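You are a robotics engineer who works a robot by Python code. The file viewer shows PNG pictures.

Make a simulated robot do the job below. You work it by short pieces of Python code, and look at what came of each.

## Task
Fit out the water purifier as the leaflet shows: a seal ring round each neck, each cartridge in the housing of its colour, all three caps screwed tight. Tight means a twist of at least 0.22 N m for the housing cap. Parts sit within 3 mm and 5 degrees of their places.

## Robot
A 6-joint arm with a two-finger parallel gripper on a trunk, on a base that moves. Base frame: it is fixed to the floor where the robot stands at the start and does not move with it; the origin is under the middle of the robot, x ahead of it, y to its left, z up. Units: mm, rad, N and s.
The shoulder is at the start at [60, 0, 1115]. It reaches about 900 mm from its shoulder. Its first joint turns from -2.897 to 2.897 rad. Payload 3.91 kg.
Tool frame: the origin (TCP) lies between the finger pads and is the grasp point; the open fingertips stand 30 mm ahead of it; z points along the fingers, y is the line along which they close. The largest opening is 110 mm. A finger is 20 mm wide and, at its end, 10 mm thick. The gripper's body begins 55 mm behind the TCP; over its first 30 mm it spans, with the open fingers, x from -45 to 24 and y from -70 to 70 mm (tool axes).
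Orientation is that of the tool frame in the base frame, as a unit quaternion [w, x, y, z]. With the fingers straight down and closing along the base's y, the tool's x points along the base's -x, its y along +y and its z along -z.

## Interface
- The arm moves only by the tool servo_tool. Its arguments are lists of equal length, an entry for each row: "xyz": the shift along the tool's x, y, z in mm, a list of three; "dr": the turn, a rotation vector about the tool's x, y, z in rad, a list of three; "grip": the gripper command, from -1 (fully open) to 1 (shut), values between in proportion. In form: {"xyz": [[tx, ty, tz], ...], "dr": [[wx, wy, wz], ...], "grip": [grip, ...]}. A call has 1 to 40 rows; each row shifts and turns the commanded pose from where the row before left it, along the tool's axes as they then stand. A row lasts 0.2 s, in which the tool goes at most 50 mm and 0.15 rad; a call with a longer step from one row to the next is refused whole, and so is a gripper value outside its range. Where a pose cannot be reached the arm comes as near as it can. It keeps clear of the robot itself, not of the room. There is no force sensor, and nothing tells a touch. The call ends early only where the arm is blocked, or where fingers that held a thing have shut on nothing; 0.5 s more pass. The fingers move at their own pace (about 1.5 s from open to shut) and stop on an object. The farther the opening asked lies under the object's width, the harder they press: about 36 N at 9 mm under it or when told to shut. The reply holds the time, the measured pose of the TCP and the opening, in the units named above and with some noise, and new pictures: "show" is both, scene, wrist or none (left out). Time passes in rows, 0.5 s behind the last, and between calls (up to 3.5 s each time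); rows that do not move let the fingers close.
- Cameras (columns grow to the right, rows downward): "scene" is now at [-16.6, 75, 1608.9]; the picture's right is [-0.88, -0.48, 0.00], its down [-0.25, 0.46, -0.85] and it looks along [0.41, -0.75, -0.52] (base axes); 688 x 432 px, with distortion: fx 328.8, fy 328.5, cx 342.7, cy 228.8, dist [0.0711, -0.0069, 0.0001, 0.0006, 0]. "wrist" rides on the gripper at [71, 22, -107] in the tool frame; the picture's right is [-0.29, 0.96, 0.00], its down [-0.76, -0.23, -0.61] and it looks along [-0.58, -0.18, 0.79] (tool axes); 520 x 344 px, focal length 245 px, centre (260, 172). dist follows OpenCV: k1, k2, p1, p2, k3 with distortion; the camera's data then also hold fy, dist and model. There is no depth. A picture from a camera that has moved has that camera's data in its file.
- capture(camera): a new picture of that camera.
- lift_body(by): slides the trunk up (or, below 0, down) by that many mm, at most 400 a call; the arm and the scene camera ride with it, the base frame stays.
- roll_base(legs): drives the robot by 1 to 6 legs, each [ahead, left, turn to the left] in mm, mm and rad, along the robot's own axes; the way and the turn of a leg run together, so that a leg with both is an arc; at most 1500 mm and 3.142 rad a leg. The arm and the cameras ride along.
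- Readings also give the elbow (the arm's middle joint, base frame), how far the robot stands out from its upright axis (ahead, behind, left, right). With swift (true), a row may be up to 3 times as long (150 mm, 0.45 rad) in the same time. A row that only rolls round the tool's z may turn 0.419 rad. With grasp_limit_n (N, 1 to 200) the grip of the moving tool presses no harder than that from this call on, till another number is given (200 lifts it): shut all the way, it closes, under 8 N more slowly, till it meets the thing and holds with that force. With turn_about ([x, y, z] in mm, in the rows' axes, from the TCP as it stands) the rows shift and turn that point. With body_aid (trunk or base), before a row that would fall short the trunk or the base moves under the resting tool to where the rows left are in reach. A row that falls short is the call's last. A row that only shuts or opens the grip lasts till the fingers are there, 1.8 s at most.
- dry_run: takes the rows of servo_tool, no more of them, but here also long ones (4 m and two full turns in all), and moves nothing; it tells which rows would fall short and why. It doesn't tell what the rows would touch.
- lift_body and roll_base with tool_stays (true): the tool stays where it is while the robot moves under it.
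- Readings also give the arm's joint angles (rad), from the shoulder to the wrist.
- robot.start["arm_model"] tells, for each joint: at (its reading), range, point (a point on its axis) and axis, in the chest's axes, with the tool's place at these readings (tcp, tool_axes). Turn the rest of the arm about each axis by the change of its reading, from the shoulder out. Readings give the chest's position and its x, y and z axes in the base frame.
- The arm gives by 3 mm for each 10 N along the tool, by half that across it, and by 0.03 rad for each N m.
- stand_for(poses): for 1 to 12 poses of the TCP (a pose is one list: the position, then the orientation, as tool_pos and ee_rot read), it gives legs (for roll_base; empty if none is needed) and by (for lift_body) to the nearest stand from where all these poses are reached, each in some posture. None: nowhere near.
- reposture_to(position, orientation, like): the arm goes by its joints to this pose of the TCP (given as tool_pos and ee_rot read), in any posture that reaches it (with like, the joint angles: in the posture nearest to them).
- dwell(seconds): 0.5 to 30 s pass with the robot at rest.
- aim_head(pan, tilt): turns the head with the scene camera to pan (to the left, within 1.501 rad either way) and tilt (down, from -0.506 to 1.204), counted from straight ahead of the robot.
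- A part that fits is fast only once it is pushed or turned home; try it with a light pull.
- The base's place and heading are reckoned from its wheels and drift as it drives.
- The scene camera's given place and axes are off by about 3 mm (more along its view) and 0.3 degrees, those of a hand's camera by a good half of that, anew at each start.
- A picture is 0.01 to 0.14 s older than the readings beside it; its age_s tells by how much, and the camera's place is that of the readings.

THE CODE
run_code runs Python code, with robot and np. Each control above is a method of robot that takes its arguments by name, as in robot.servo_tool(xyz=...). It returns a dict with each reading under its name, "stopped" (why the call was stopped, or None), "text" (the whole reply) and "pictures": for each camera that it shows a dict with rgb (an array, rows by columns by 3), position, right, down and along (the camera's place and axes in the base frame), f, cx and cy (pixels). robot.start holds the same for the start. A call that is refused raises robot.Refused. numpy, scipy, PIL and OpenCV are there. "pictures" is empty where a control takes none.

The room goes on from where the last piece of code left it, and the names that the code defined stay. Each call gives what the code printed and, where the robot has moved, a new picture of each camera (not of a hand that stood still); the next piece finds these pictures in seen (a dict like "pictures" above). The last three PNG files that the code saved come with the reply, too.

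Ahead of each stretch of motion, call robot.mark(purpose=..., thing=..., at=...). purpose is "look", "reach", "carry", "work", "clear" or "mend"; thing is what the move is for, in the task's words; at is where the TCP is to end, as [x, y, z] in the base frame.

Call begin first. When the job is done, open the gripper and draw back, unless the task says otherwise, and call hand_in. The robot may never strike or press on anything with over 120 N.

Request:
begin()

```text
The code runs in /workdir/runs/start0.
time: 0.0
tool_pos: [434.7, 159.8, 1237.1]
ee_rot: [0.0, 0.001, 1.0, 0.0]
gripper_width: 110.1
joint angles: [-0.403, 0.278, 0.0, 1.299, 0.0, 1.567, 0.401]
elbow: [124.8, 27.5, 1476.7]
trunk travel left (down, up): [-555.0, 35.0]
robot x, y, heading: [1.0, -0.9, 0.005]
stands out: [485.0, 296.0, 296.0, 296.0]
chest position: [0.4, 0.2, 1115.1]
chest axes: [[1.0, 0.0, -0.0004], [0.0, 1.0, -0.0007], [0.0004, 0.0007, 1.0]]
head pan, tilt: [-1.075, 0.55]
at 0 s; pictures: scene, wrist
```

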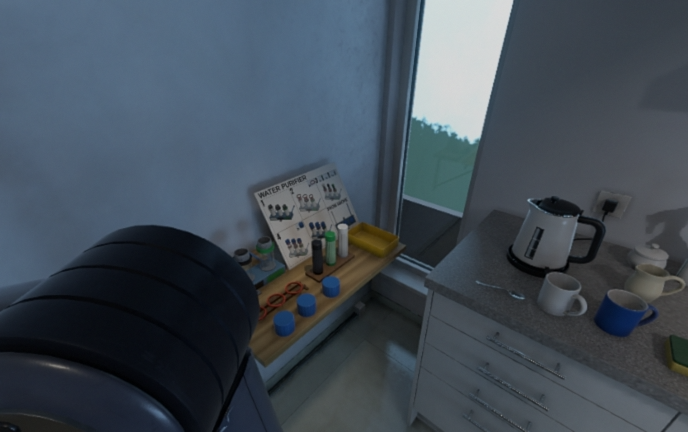

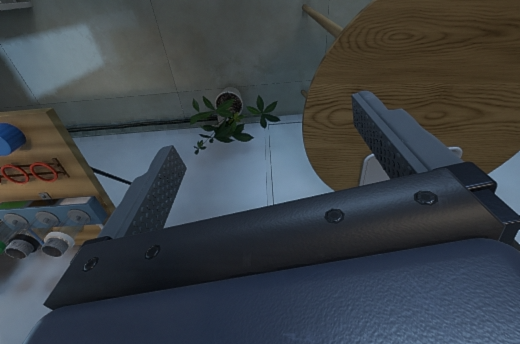

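```python
import pprint
s=robot.start
for k,v in s.items():
    if k!='pictures': print(k, v)
for k,v in s['pictures'].items():
    print(k,{a:(b if a!='rgb' else b.shape) for a,b in v.items()})
from PIL import Image
im=Image.fromarray(s['pictures']['scene']['rgb']).crop((210,140,430,380)).resize((1100,1200),Image.LANCZOS); im.save('a.png')
Image.fromarray(s['pictures']['wrist']['rgb']).resize((1560,1032),Image.LANCZOS).save('b.png')
```

```text
stopped None
text time: 0.0
tool_pos: [434.7, 159.8, 1237.1]
ee_rot: [0.0, 0.001, 1.0, 0.0]
gripper_width: 110.1
joint angles: [-0.403, 0.278, 0.0, 1.299, 0.0, 1.567, 0.401]
elbow: [124.8, 27.5, 1476.7]
trunk travel left (down, up): [-555.0, 35.0]
robot x, y, heading: [1.0, -0.9, 0.005]
stands out: [485.0, 296.0, 296.0, 296.0]
chest position: [0.4, 0.2, 1115.1]
chest axes: [[1.0, 0.0, -0.0004], [0.0, 1.0, -0.0007], [0.0004, 0.0007, 1.0]]
head pan, tilt: [-1.075, 0.55]
time 0.0
tool_pos [434.7, 159.8, 1237.1]
ee_rot [0.0, 0.001, 1.0, 0.0]
gripper_width 110.1
joint angles [-0.403, 0.278, 0.0, 1.299, 0.0, 1.567, 0.401]
elbow [124.8, 27.5, 1476.7]
trunk travel left (down, up) [-555.0, 35.0]
robot x, y, heading [1.0, -0.9, 0.005]
stands out [485.0, 296.0, 296.0, 296.0]
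chest position [0.4, 0.2, 1115.1]
chest axes [[1.0, 0.0, -0.0004], [0.0, 1.0, -0.0007], [0.0004, 0.0007, 1.0]]
head pan, tilt [-1.075, 0.55]
arm_model {'at': [-0.40247, 0.27681, 0.0, 1.298, 0.0, 1.56678, 0.40212], 'range': [[-2.86234, 2.86234], [-1.46608, 2.05949], [0.0, 0.0], [0.03491, 2.6529], [-2.86234, 2.86234], [-2.00713, 2.00713], [-3.00197, 3.00197]], 'point': [[59.6, -0.7, -165.4], [59.5, -0.8, 0.2], [86.9, 10.8, 105.2], [124.3, 26.6, 358.6], [223.2, 68.7, 328.2], [433.4, 158.1, 327.5], [433.4, 158.2, 257.5]], 'axis': [[0.0004, 0.0007, -1.0], [-0.3916, 0.9201, 0.0005], [0.0, 0.0, 0.0], [-0.3916, 0.9201, 0.0005], [0.9201, 0.3916, -0.0033], [-0.3916, 0.9201, 0.0004], [0.0005, 0.0007, -1.0]], 'slides': [False, False, False, False, False, False, False], 'tcp': [433.5, 158.3, 122.5], 'tool_axes': [[-1.0, -0.0003, -0.0005], [-0.0003, 1.0, 0.0007], [0.0005, 0.0007, -1.0]]}
scene {'position': array([ -16.6,   75. , 1608.9]), 'right': array([-8.795e-01, -4.758e-01,  7.000e-04]), 'down': array([-0.2487,  0.4585, -0.8532]), 'along': array([ 0.4057, -0.7506, -0.5216]), 'f': 328.8, 'cx': 342.7, 'cy': 228.8, 'fy': 328.5, 'dist': array([ 0.0711, -0.0069,  0.0001,  0.0006,  0.    ]), 'model': 'radial', 'age_s': 0.046, 'rgb': (432, 688, 3)}
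wrist {'position': array([ 362.7,  182.3, 1344.5]), 'right': array([ 0.2891,  0.9573, -0.0016]), 'down': array([ 0.761 , -0.2288,  0.607 ]), 'along': array([ 0.5807, -0.1767, -0.7947]), 'f': 245.0, 'cx': 260.0, 'cy': 172.0, 'age_s': 0.043, 'rgb': (344, 520, 3)}
at 0 s; pictures: a.png, b.png
```

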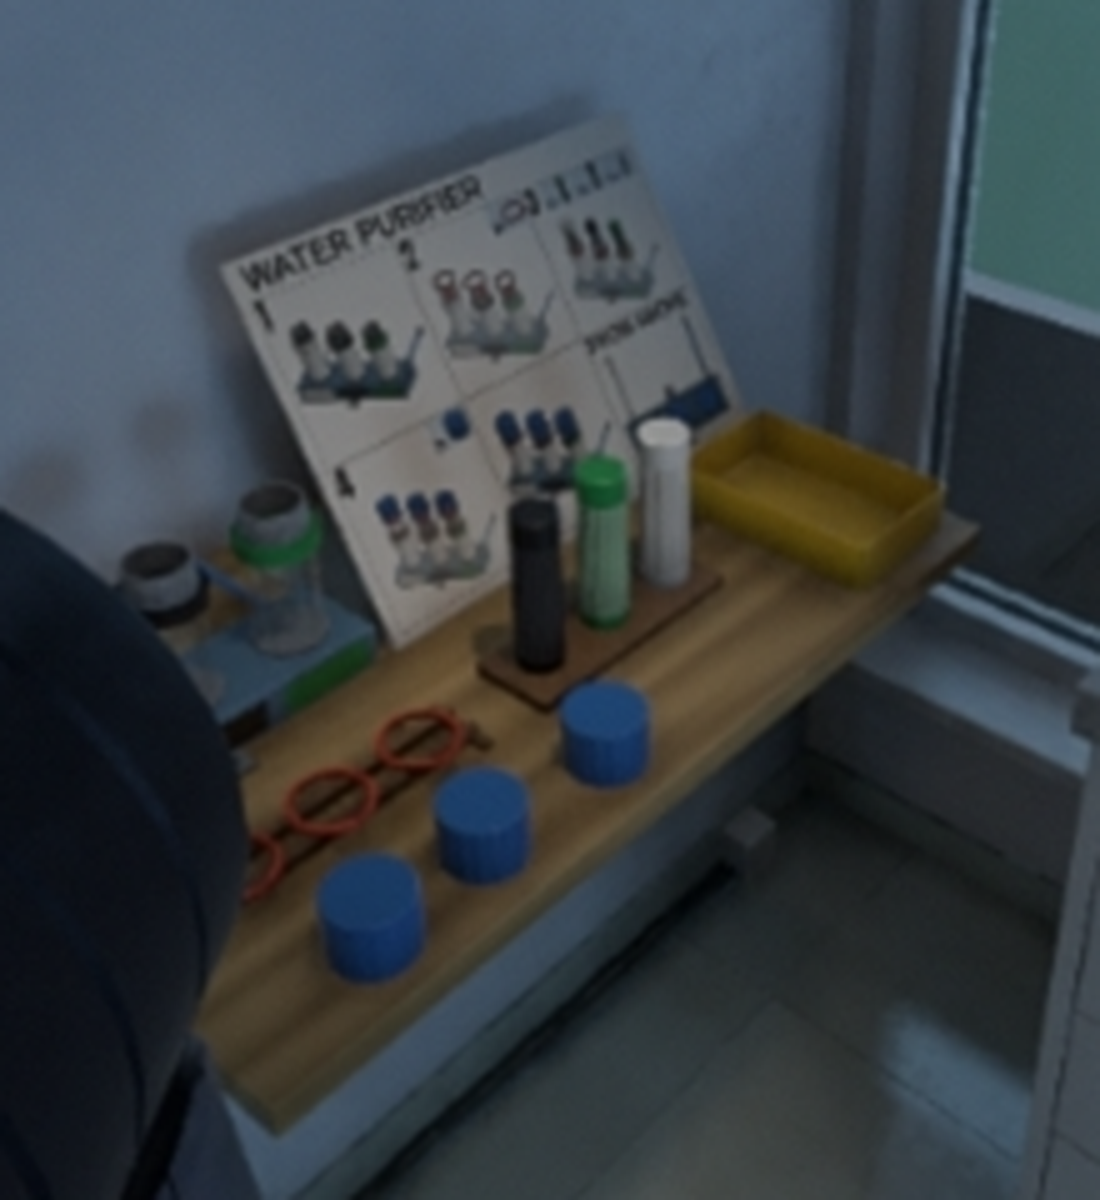

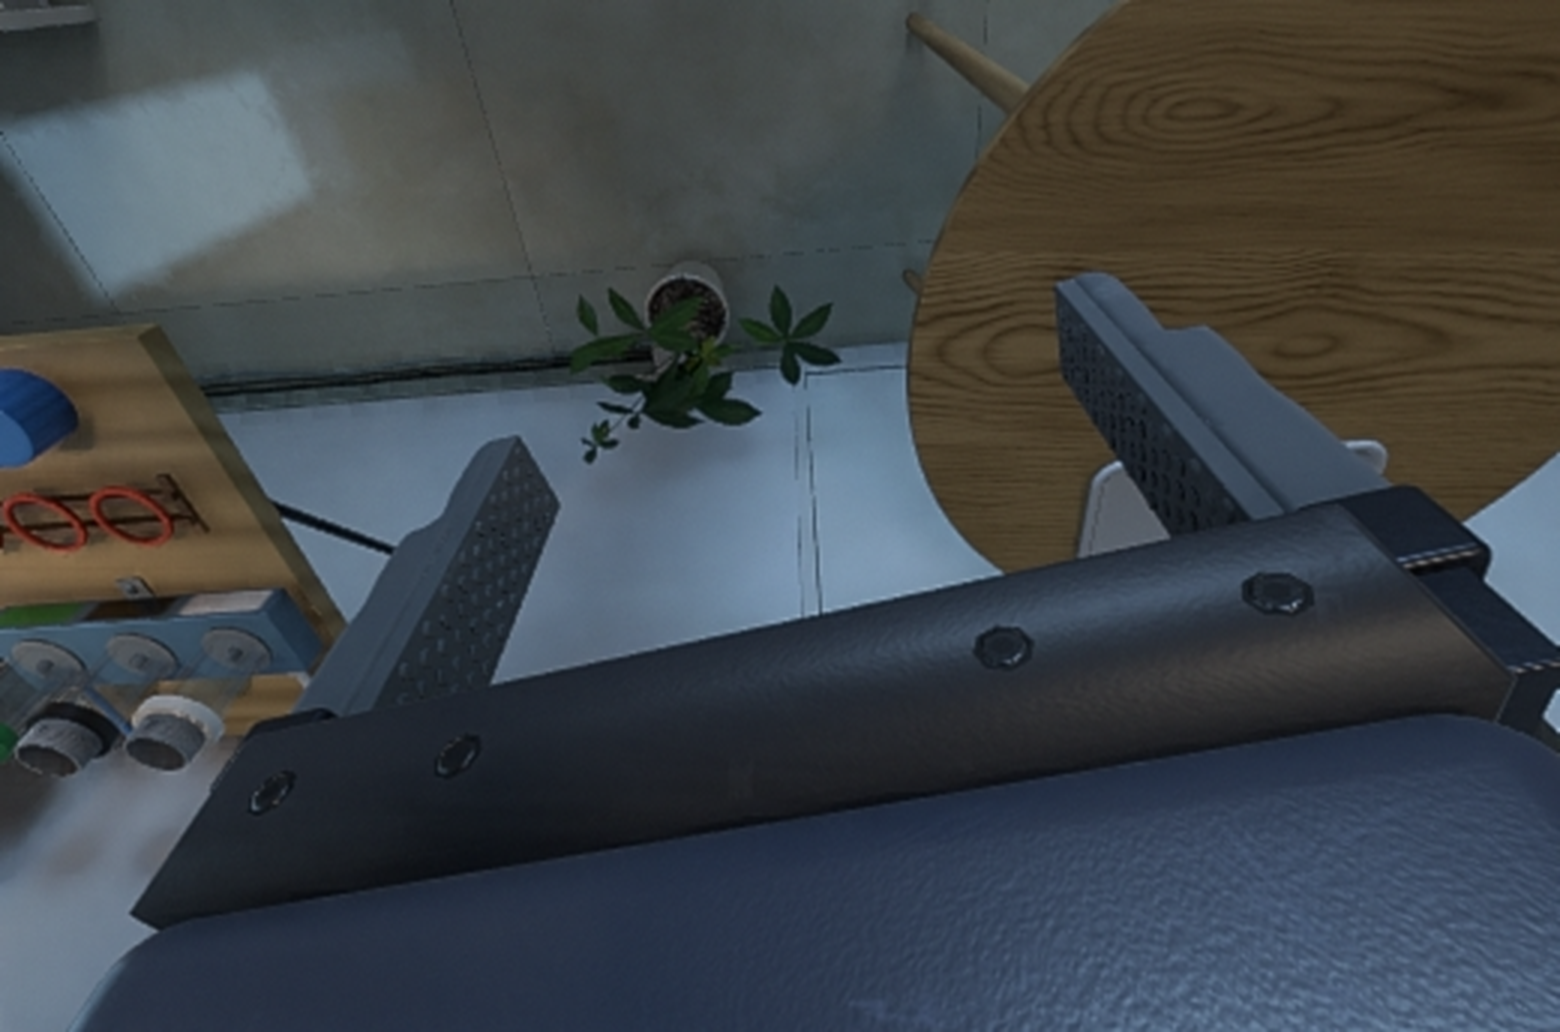

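```python
import cv2
from scipy.spatial.transform import Rotation as Rot
from scipy.optimize import least_squares
np.set_printoptions(precision=3,suppress=True,linewidth=150)
def K(p): return np.array([[p['f'],0,p['cx']],[0,p.get('fy',p['f']),p['cy']],[0,0,1.]])
def D(p): return np.array(p.get('dist',np.zeros(5)),float)
def Rc(p):
    M=np.array([p['right'],p['down'],p['along']],float).T
    u,s_,vt=np.linalg.svd(M); return u@vt
def ray(p,uv):
    n=cv2.undistortPoints(np.array([[uv]],float),K(p),D(p))[0,0]
    d=Rc(p)@np.array([n[0],n[1],1]); return np.array(p['position'],float),d/np.linalg.norm(d)
def proj(p,P):
    P=np.atleast_2d(np.array(P,float)); c=(P-p['position'])@Rc(p)
    return cv2.projectPoints(c,np.zeros(3),np.zeros(3),K(p),D(p))[0][:,0]
def onz(p,uv,z):
    o,d=ray(p,uv); return o+d*(z-o[2])/d[2]
def tri(obs):
    A=np.zeros((3,3));b=np.zeros(3)
    for p,uv in obs:
        o,d=ray(p,uv);M=np.eye(3)-np.outer(d,d);A+=M;b+=M@o
    X=np.linalg.solve(A,b)
    return X,[np.round(proj(p,X)[0]-uv,1) for p,uv in obs]
def crop(p,box,sc,name,gain=1.0,grid=True):
    from PIL import ImageDraw
    a=p['rgb'] if isinstance(p,dict) else p
    a=np.clip(a.astype(float)*gain,0,255).astype(np.uint8)
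    x0,y0,x1,y1=box
    im=Image.fromarray(a).crop(box).resize(((x1-x0)*sc,(y1-y0)*sc),Image.BICUBIC)
    if grid:
        d=ImageDraw.Draw(im); st=10 if sc>=5 else 20
        for x in range((x0+st-1)//st*st,x1,st):
            X=(x-x0+.5)*sc; d.line([X,0,X,8],fill=(255,255,0)); d.text((X-8,10),str(x),fill=(255,255,0))
        for y in range((y0+st-1)//st*st,y1,st):
            Y=(y-y0+.5)*sc; d.line([0,Y,8,Y],fill=(255,255,0)); d.text((10,Y-5),str(y),fill=(255,255,0))
    im.save(name); return im
S0=s['pictures']['scene'];W0=s['pictures']['wrist']
print(tri([(S0,(241.4,252.6)),(W0,(15,252.5))]))
print(tri([(S0,(265,362)),(W0,(47,112))]))
X,_=tri([(S0,(265,362)),(W0,(47,112))])
z=X[2]
for n,uv in dict(far=(405.5,245),cap1=(284,329),cap2=(306.5,310),cap3=(331,291),ring2=(276,300),ring3=(294,288),blk=(318,271),leaf=(289,269)).items(): print(n,onz(S0,uv,z))
print('cab floor',onz(S0,(411,424),0), 'top',onz(S0,(425,280),900),onz(S0,(688,395),900))
print('table',[onz(W0,uv,740) for uv in [(303,130),(330,50),(375,0),(330,190)]], onz(W0,(304,7),0))
print('wall floor',onz(W0,(100,133),0),onz(W0,(290,115),0))
```

```text
(array([ 681.426, -531.771,  992.115]), [array([-0.3, -0.6]), array([ 0.2, -0.9])])
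(array([ 440.524, -333.173,  836.038]), [array([0.1, 0.4]), array([-0.2,  0.4])])
far [  293.376 -1047.983   836.038]
cap1 [ 465.314 -447.98   836.038]
cap2 [ 449.219 -543.796  836.038]
cap3 [ 424.806 -657.518  836.038]
ring2 [ 563.409 -533.845  836.038]
ring3 [ 545.497 -609.853  836.038]
blk [ 521.948 -728.474  836.038]
leaf [ 623.836 -687.119  836.038]
cab floor [ 116.169 -846.015    0.   ] top [ 144.413 -790.478  900.   ] [-454.564 -693.117  900.   ]
table [array([699.564, 202.832, 740.   ]), array([519.333, 298.389, 740.   ]), array([452.83 , 396.705, 740.   ]), array([941.974, 246.731, 740.   ])] [496.842 349.072   0.   ]
wall floor [ 771.629 -973.698    0.   ] [993.307 173.323   0.   ]
at 0 s; pictures: none, as the robot has not moved
```

```python
robot.mark(purpose="look",thing="floor in front of the water purifier",at=s['tool_pos'])
r=robot.aim_head(pan=-1.45,tilt=1.0)
print(r['text']); S1=r['pictures']['scene']
print({a:b for a,b in S1.items() if a!='rgb'})
crop(S1,(0,0,688,432),2,'a.png',1.5)
```

```text
time: 1.3
tool_pos: [434.5, 159.7, 1237.3]
ee_rot: [0.0, 0.001, 1.0, -0.001]
gripper_width: 110.1
joint angles: [-0.403, 0.278, 0.0, 1.299, 0.0, 1.567, 0.401]
elbow: [124.8, 27.5, 1476.7]
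trunk travel left (down, up): [-555.0, 35.0]
robot x, y, heading: [1.0, -0.9, 0.005]
stands out: [485.0, 296.0, 296.0, 296.0]
chest position: [0.4, 0.2, 1115.1]
chest axes: [[1.0, 0.0, -0.0004], [0.0, 1.0, -0.0007], [0.0004, 0.0007, 1.0]]
head pan, tilt: [-1.45, 0.998]
{'position': array([ -51. ,   84.7, 1572.5]), 'right': array([-0.993, -0.119,  0.001]), 'down': array([-0.101,  0.834, -0.542]), 'along': array([ 0.064, -0.538, -0.84 ]), 'f': 328.8, 'cx': 342.7, 'cy': 228.8, 'fy': 328.5, 'dist': array([ 0.071, -0.007,  0.   ,  0.001,  0.   ]), 'model': 'radial', 'age_s': 0.047}
at 1 s; pictures: scene, wrist, a.png
```

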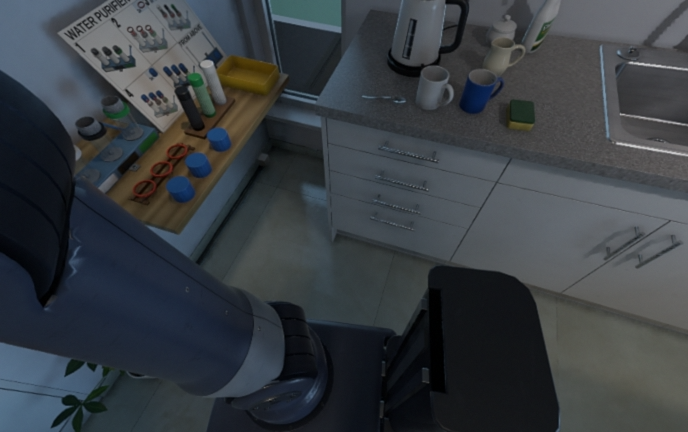

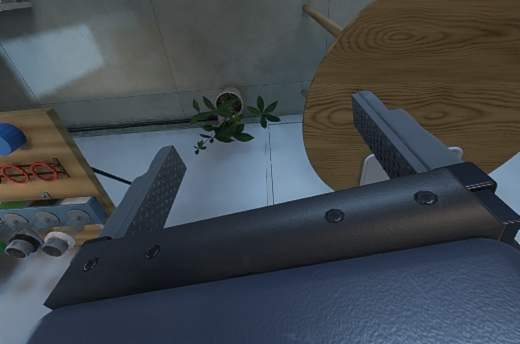

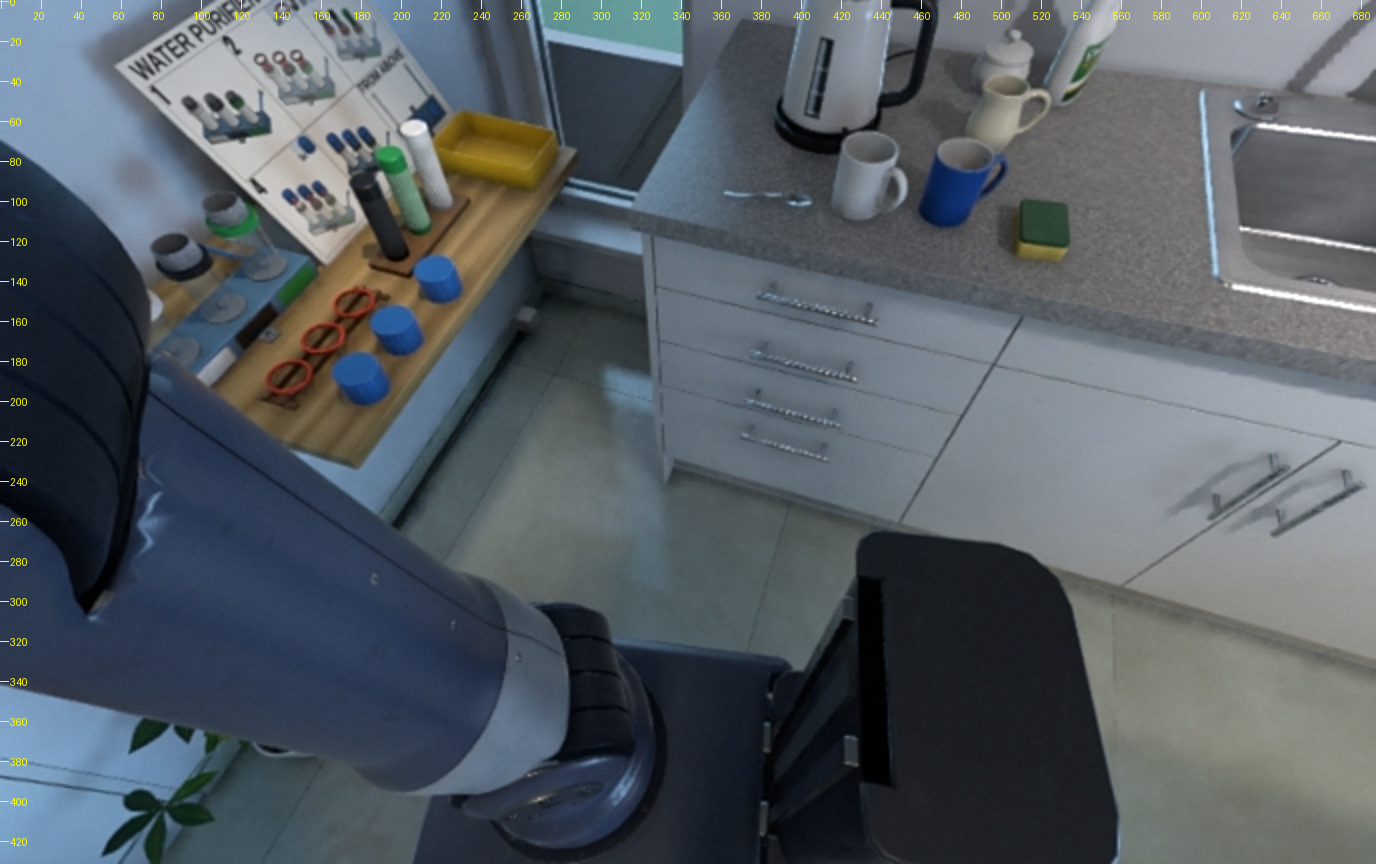

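```python
print('floor',[onz(S1,uv,0) for uv in [(333,241),(430,262),(560,297),(687,336)]])
print(tri([(S0,(425,279)),(S1,(316,104))]))
print('top',[onz(S1,uv,900) for uv in [(316,104),(500,141),(687,181)]])
robot.mark(purpose="look",thing="room round the base",at=s['tool_pos'])
r=robot.aim_head(pan=0.6,tilt=1.2)
S2=r['pictures']['scene']
print({a:b for a,b in S2.items() if a!='rgb'})
crop(S2,(0,0,688,432),2,'a.png',1.5)
```

```text
floor [array([ 113.238, -836.654,    0.   ]), array([-416.317, -770.103,    0.   ]), array([-1031.697,  -656.192,     0.   ]), array([-1519.658,  -542.15 ,     0.   ])]
(array([ 137.161, -768.919,  924.859]), [array([ 1.3, -0.4]), array([-1.2,  0.8])])
top [array([ 141.375, -806.036,  900.   ]), array([-412.09 , -698.752,  900.   ]), array([-840.   , -591.729,  900.   ])]
{'position': array([ -13.2,  185.6, 1559.7]), 'right': array([ 0.565, -0.825,  0.   ]), 'down': array([-0.769, -0.527, -0.362]), 'along': array([ 0.299,  0.204, -0.932]), 'f': 328.8, 'cx': 342.7, 'cy': 228.8, 'fy': 328.5, 'dist': array([ 0.071, -0.007,  0.   ,  0.001,  0.   ]), 'model': 'radial', 'age_s': 0.019}
at 4 s; pictures: scene, wrist, a.png
```

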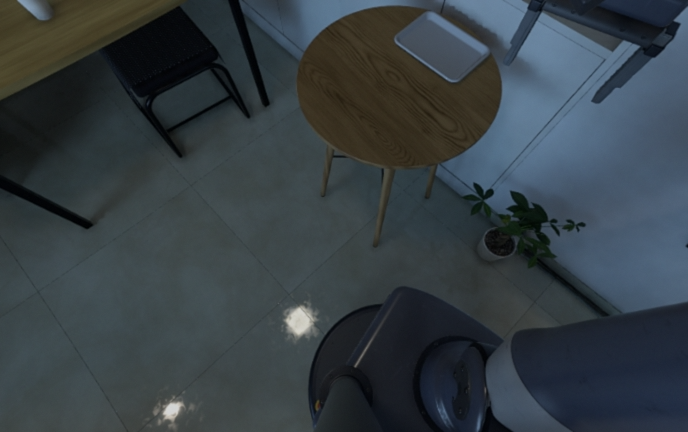

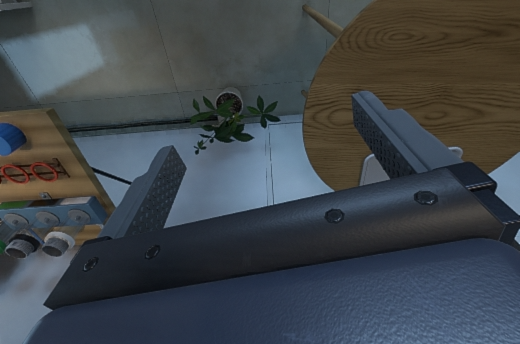

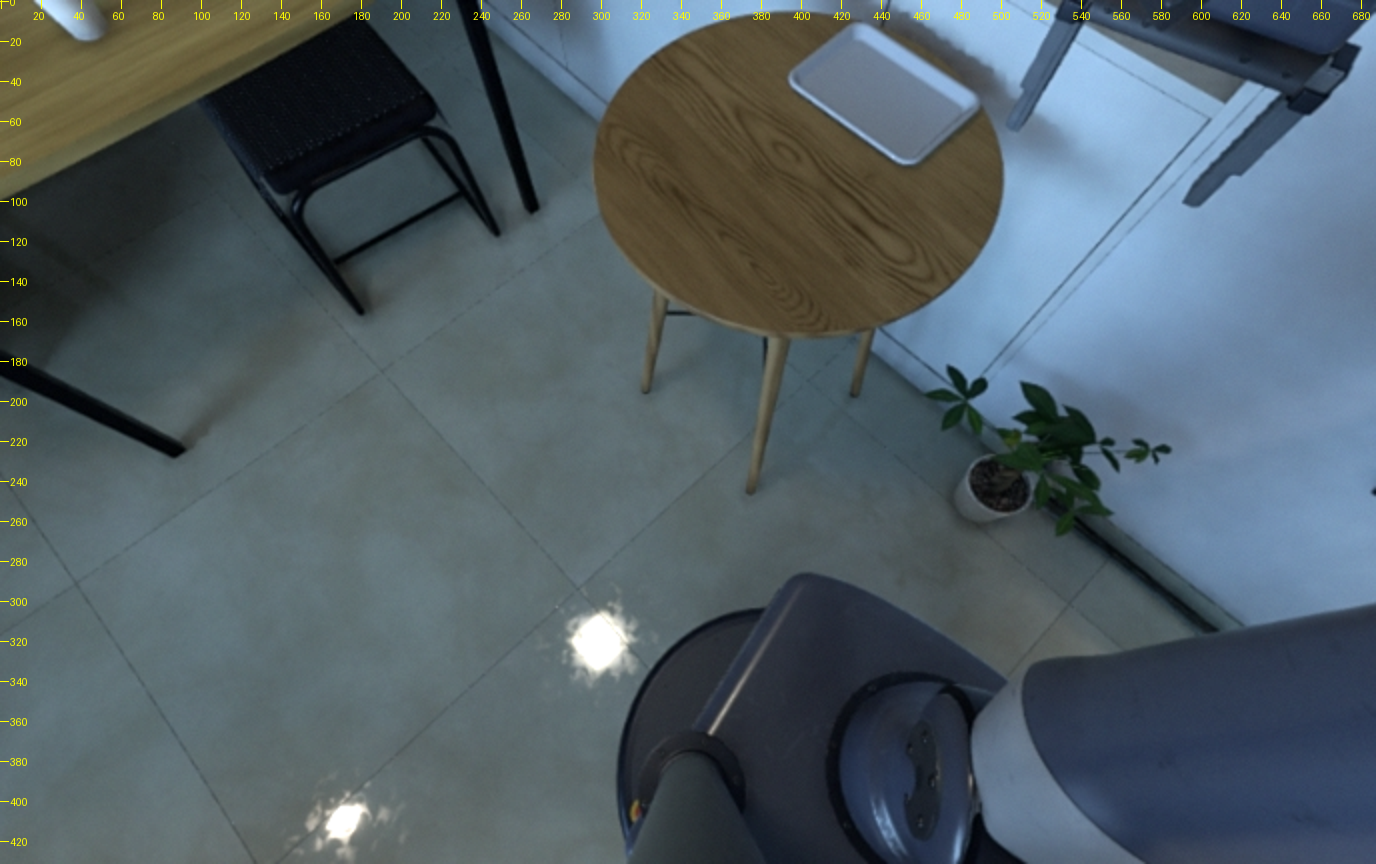

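```python
robot.mark(purpose="reach",thing="seal rings on the shelf",at=[527,-585,1237])
r=robot.roll_base(legs=[[150,-260,-0.8]])
print(r['robot x, y, heading'],r['stopped'])
x,y,h=r['robot x, y, heading']
d=np.array([105-x,-380-y]); c,sn=np.cos(h),np.sin(h)
if r['stopped'] is None:
    r=robot.roll_base(legs=[[float(c*d[0]+sn*d[1]),float(-sn*d[0]+c*d[1]),0]])
    print(r['stopped'])
r=robot.aim_head(pan=0.1,tilt=0.85)
print(r['text'])
S3=r['pictures']['scene']; W3=robot.capture(camera='wrist')['pictures']['wrist']
crop(S3,(150,80,550,380),3,'a.png',1.5);crop(W3,(0,0,520,344),3,'b.png',1.5)
```

```text
[30.3, -289.0, -0.77] None
None
time: 9.1
tool_pos: [522.7, -570.8, 1237.5]
ee_rot: [-0.001, 0.378, 0.926, -0.001]
gripper_width: 110.1
joint angles: [-0.403, 0.278, 0.0, 1.299, 0.0, 1.567, 0.401]
elbow: [209.3, -446.8, 1472.6]
trunk travel left (down, up): [-555.0, 35.0]
robot x, y, heading: [100.8, -378.7, -0.773]
stands out: [485.0, 296.0, 296.0, 296.0]
chest position: [102.5, -379.6, 1115.4]
chest axes: [[0.7139, -0.7003, -0.0004], [0.7003, 0.7139, -0.0008], [0.0008, 0.0002, 1.0]]
head pan, tilt: [0.099, 0.848]
at 9 s; pictures: scene, wrist, a.png, b.png
```

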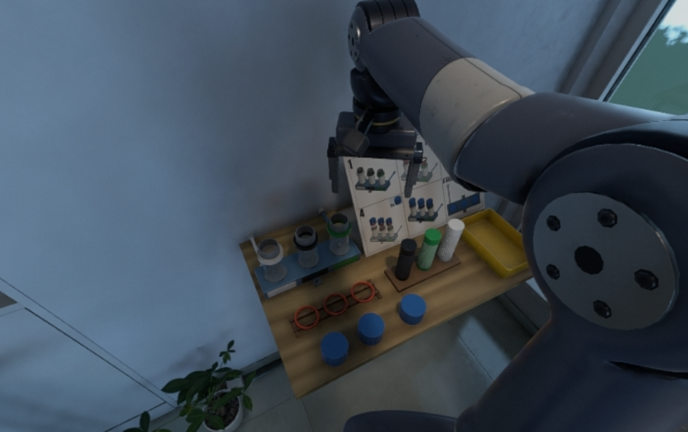

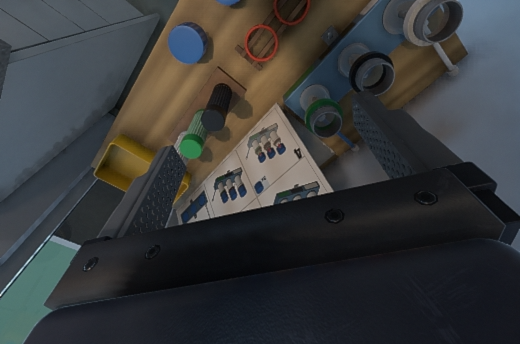

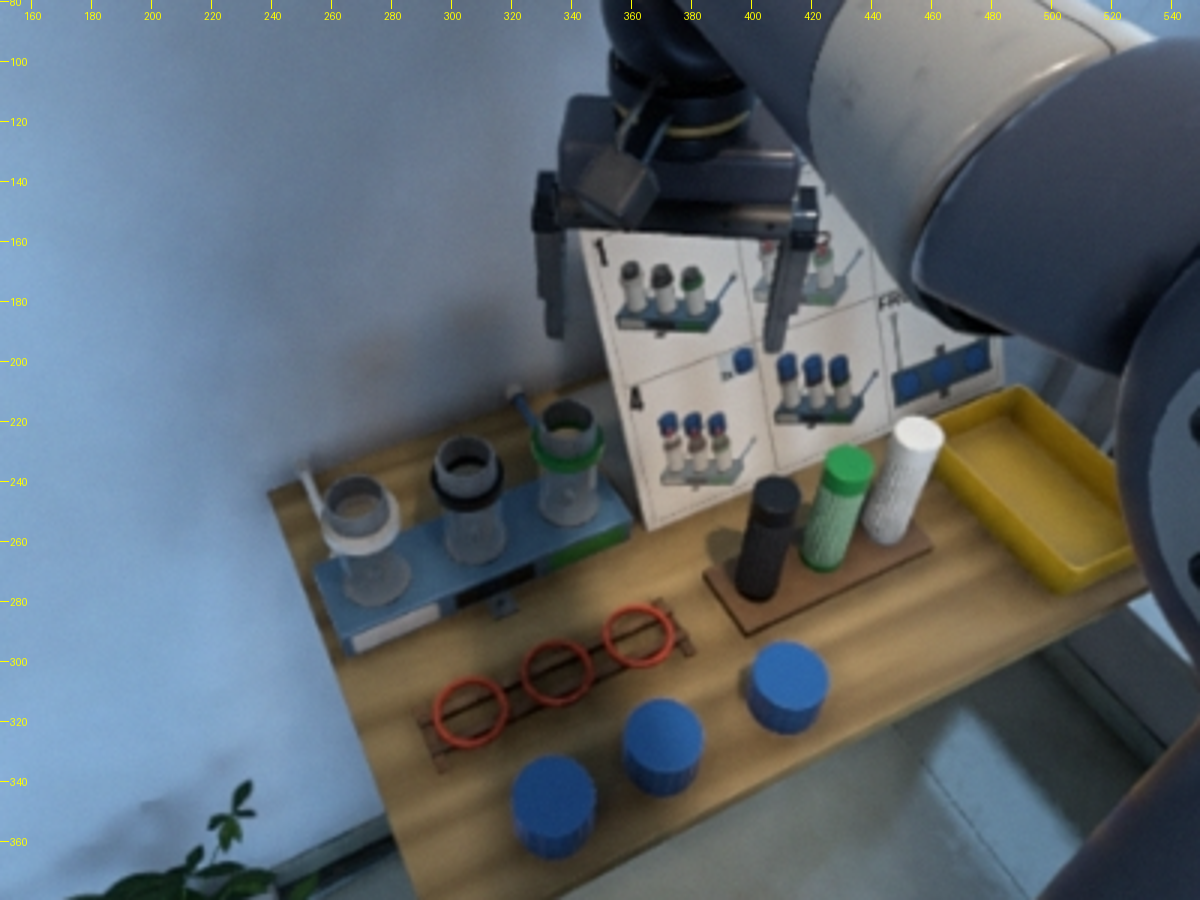

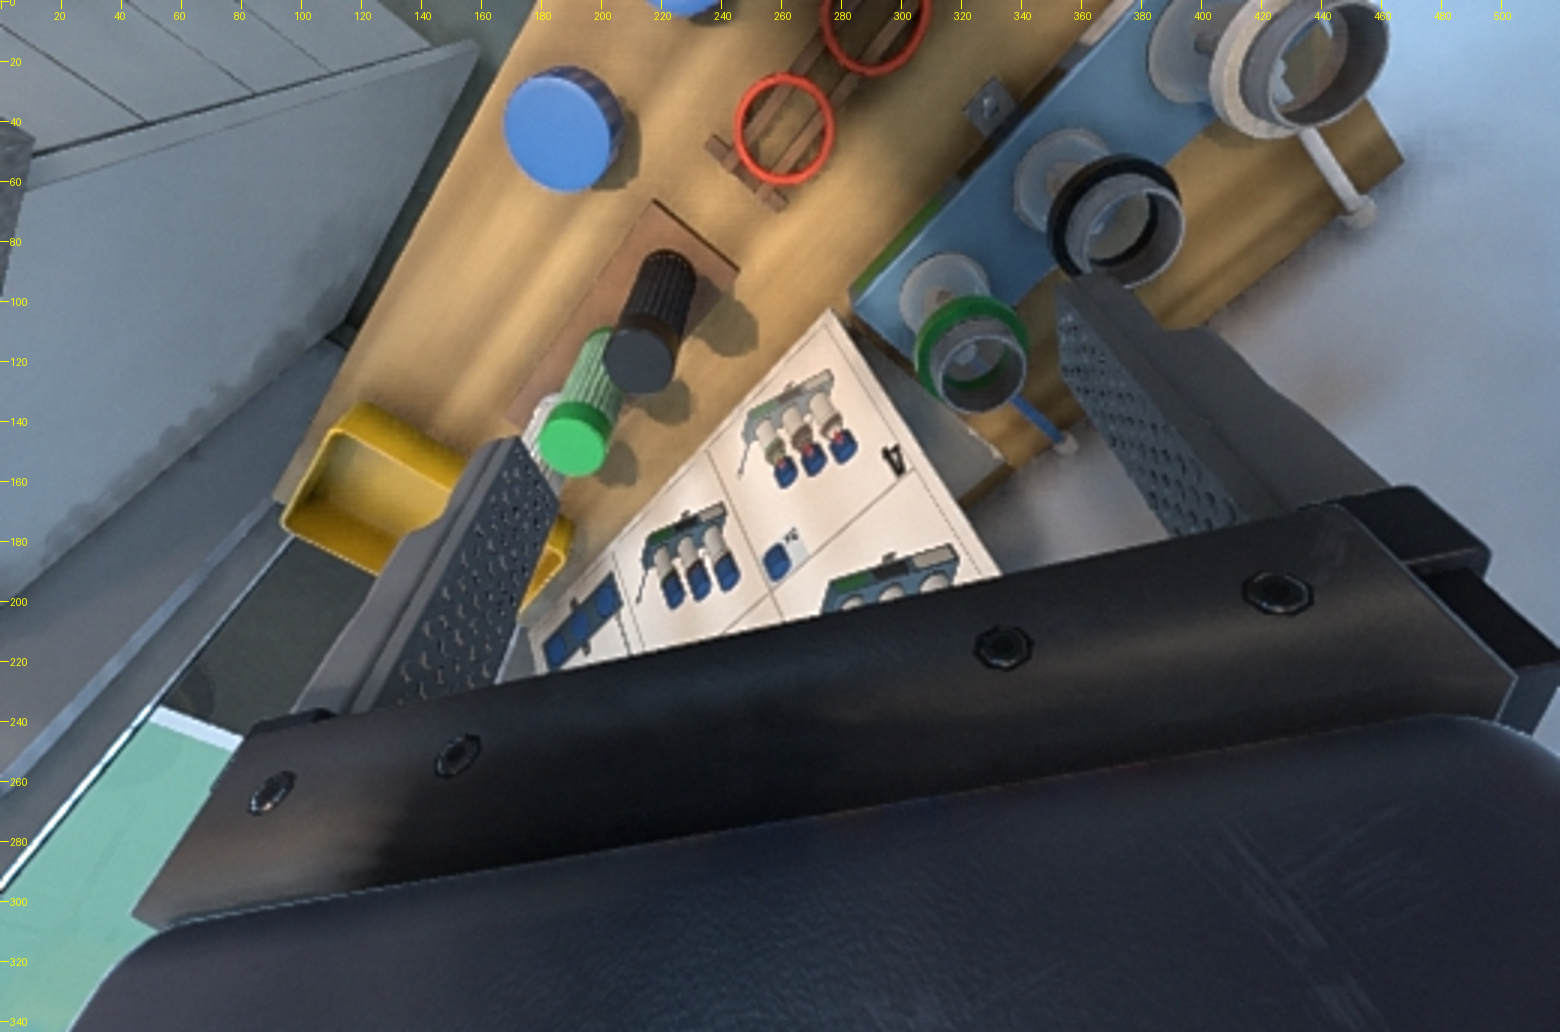

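```python
def snap(cam,n=6):
    rs=[robot.capture(camera=cam) for i in range(n)]
    ps=[r['pictures'][cam] for r in rs]
    p=dict(ps[0]); p['rgb']=np.mean([q['rgb'].astype(float) for q in ps],0)
    for k in ['position','right','down','along']: p[k]=np.mean([q[k] for q in ps],0)
    p['sd']=np.std([q['position'] for q in ps],0)
    p['r']={k:v for k,v in rs[-1].items() if k!='pictures'}
    return p
S3=snap('scene');W3=snap('wrist')
print(S3['position'],S3['sd'],W3['position'],W3['sd'],W3['r'])
crop(S3,(240,200,400,375),8,'a.png',1.7);crop(W3,(280,0,480,160),7,'b.png',1.7);crop(W3,(150,0,320,170),7,'c.png',1.5)
```

```text
[ 227.8 -277.  1583.5] [0. 0. 0.] [ 486.3 -505.1 1344.5] [0. 0. 0.] {'stopped': None, 'text': 'taken', 'taken': ''}
at 9 s; pictures: a.png, b.png, c.png
```

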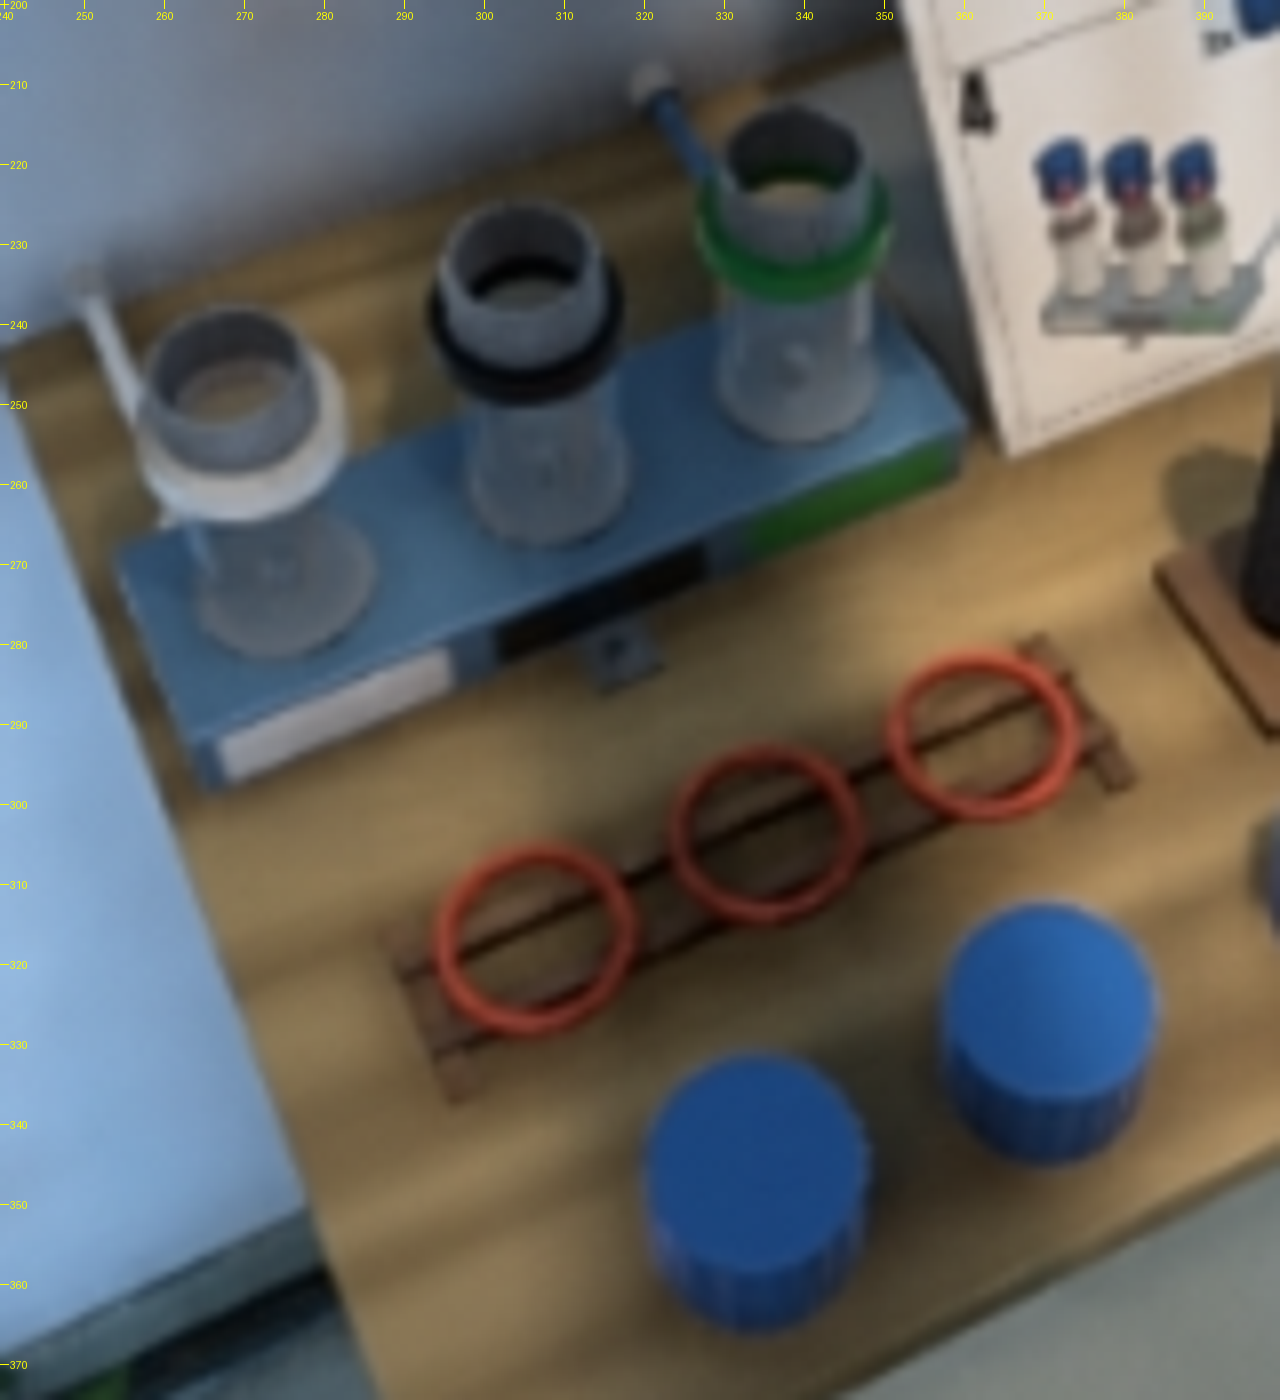

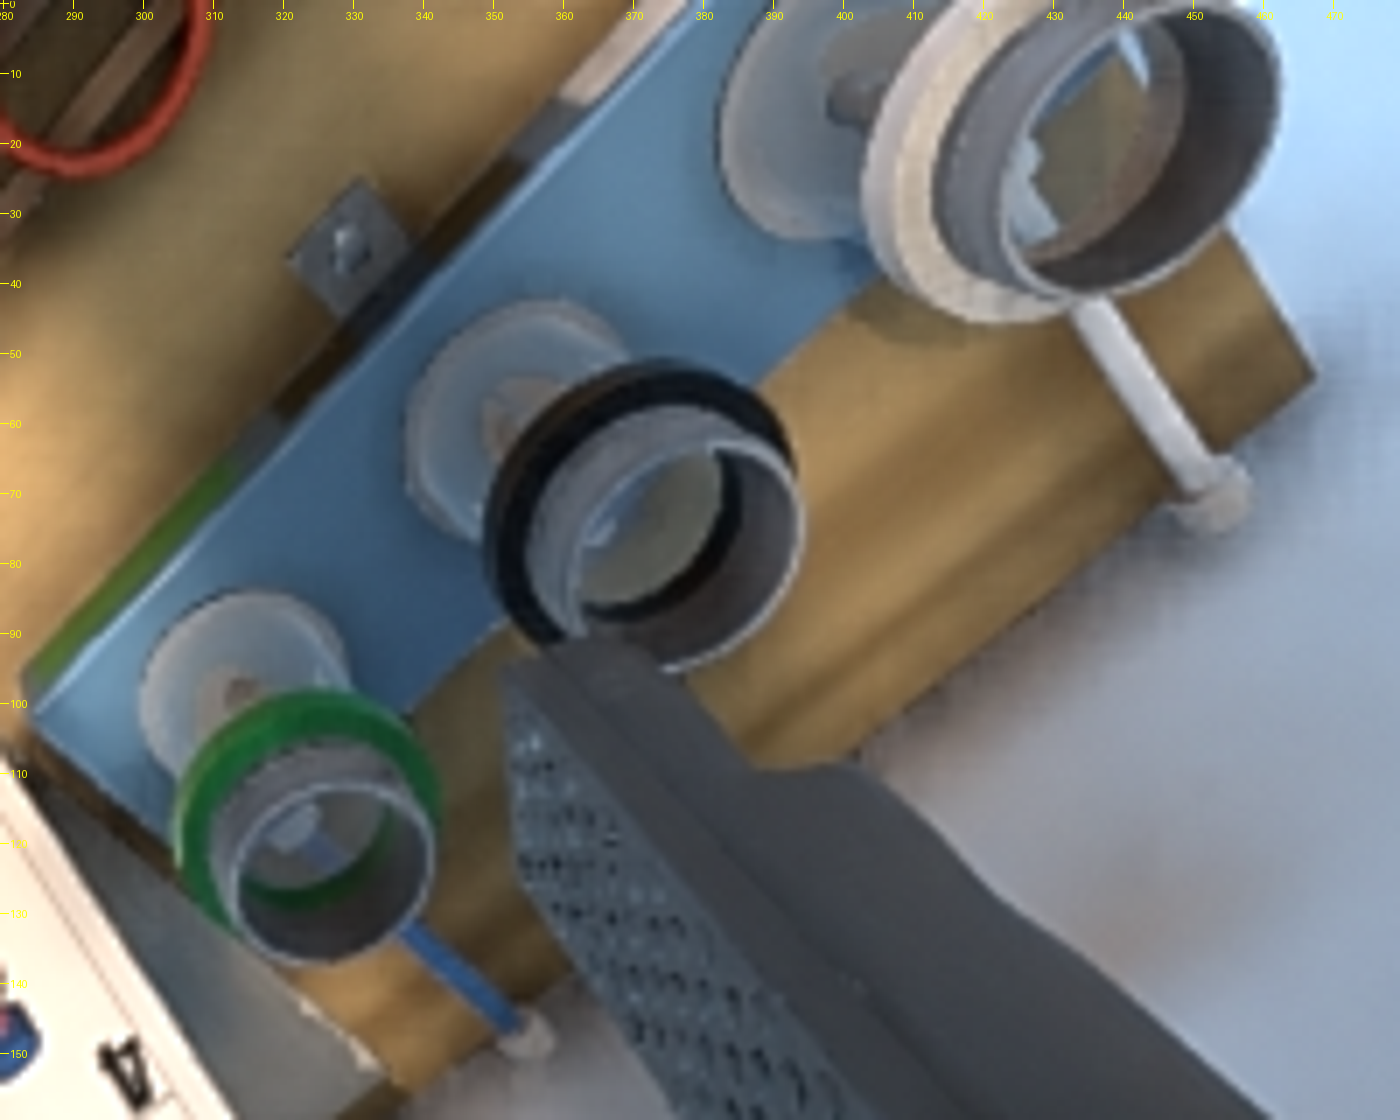

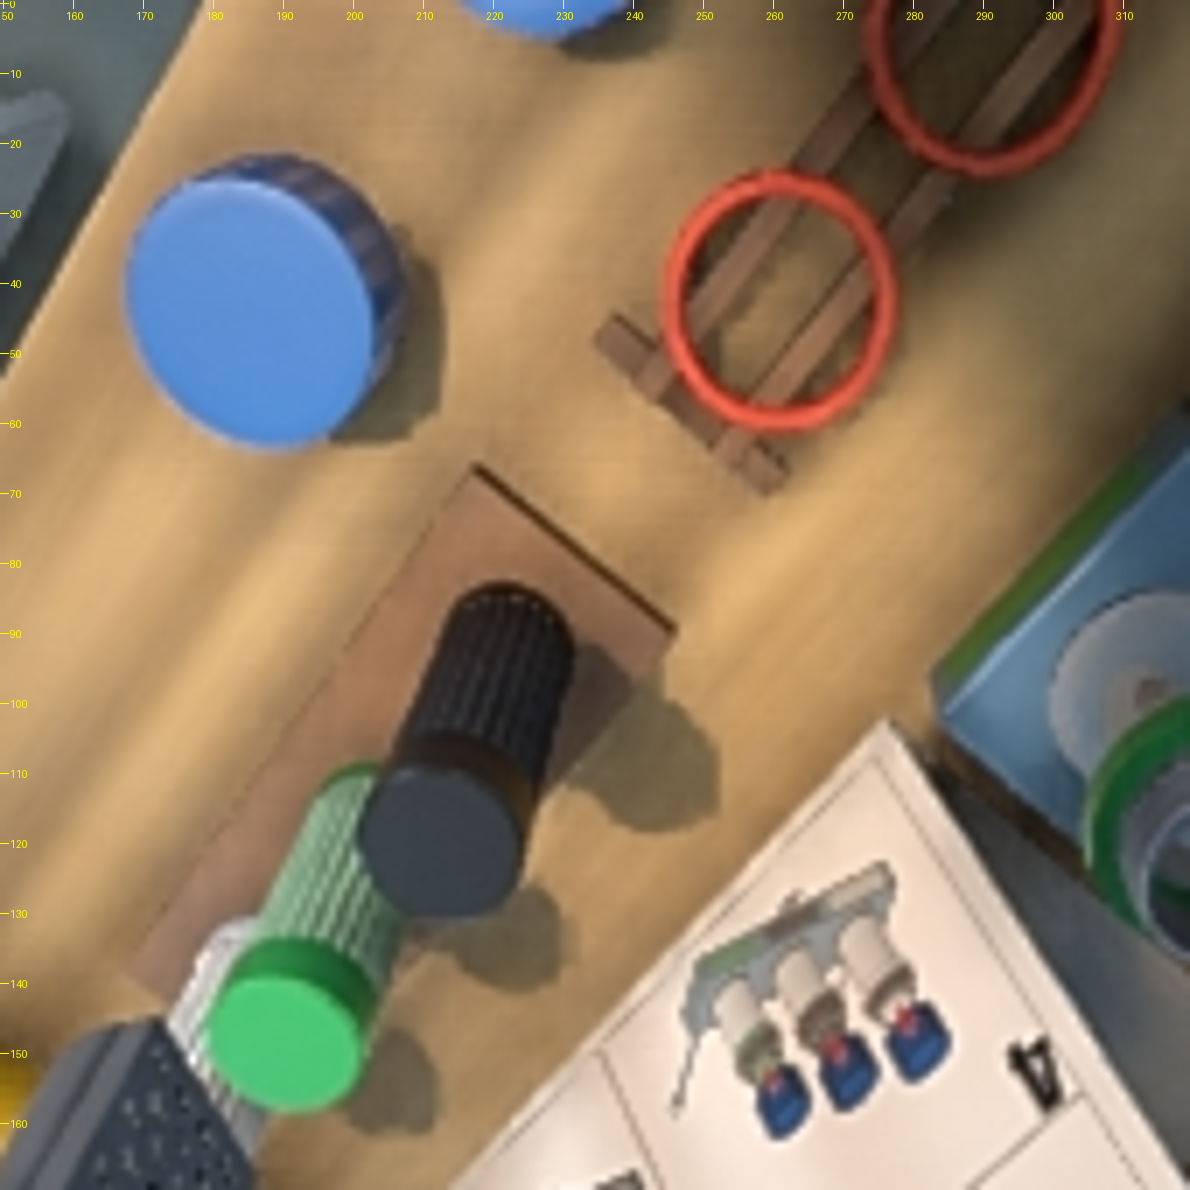

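```python
def cp(o,sc,X): return (o[0]+X[0]/sc,o[1]+X[1]/sc)
A=lambda *X:cp((240,200),8,X);B=lambda *X:cp((280,0),7,X);C=lambda *X:cp((150,0),7,X);A3=lambda *X:cp((150,80),3,X)
pts=dict(white=(A(227,368),B(1141,150)),black=(A(520,260),B(688,556)),green=(A(793,160),B(331,873)),ring3=(A(984,735),C(780,301)),ring2=(A(767,835),C(995,35)),bolt=(A(617,655),B(347,247)),leaf=(A(1008,460),C(886,720)),basec=(A(968,425),C(943,718)),plate=(A(1152,570),C(675,635)),shelfc=(A3(266,493),B(1316,378)),cap3=(A3(789,676),C(250,315)),cblk=(A3(777,493),C(441,841)),cgrn=(A3(849,462),C(286,1042)),railend=(A(1095,740),C(650,385)),gbot=(A(797,365),B(240,690)))
for k,(a,b) in pts.items(): print(k,*tri([(S3,a),(W3,b)]))
crop(S3,(340,140,500,300),8,'a.png',1.5)
im=crop(W3,(165,95,340,230),8,'b.png',1.2,grid=False); im.rotate(140,Image.BICUBIC,expand=False).save('b.png')
```

```text
white [ 689.125 -433.56  1007.267] [array([-0.6, -0.6]), array([-1.7, -0.3])]
black [ 671.812 -519.409 1006.615] [array([-0.8, -0.5]), array([-1.7, -0.2])]
green [ 656.259 -607.432 1002.159] [array([-0.9, -0.2]), array([-1.5,  0.1])]
ring3 [ 524.984 -577.392  871.534] [array([-0.9,  0. ]), array([-1.1,  0.5])]
ring2 [ 541.942 -505.929  867.608] [array([-0.9, -0.1]), array([-1.3,  0.4])]
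bolt [ 624.446 -510.483  860.896] [array([-0.4, -0.1]), array([-0.7,  0.1])]
leaf [ 608.551 -662.855  852.344] [array([-0.7,  0. ]), array([-0.8,  0.4])]
basec [ 614.738 -647.     879.096] [array([-1.1, -0. ]), array([-1.5,  0.5])]
plate [ 542.102 -668.073  857.425] [array([-0.4,  0.1]), array([-0.4,  0.3])]
shelfc [ 864.306 -412.953  858.478] [array([-0.3, -0.4]), array([-0.8, -0.3])]
cap3 [ 415.827 -635.161  895.912] [array([-0.1,  0. ]), array([-0.1,  0.1])]
cblk [ 501.563 -690.039  992.603] [array([-0.6,  0.3]), array([-0.7,  0.7])]
cgrn [ 488.961 -758.608  990.317] [array([-0.4,  0.3]), array([-0.4,  0.6])]
railend [ 507.288 -611.943  855.515] [array([ 0., -0.]), array([ 0., -0.])]
gbot [ 649.187 -603.625  912.084] [array([-0.5, -0.1]), array([-0.8,  0.2])]
at 9 s; pictures: a.png, b.png
```

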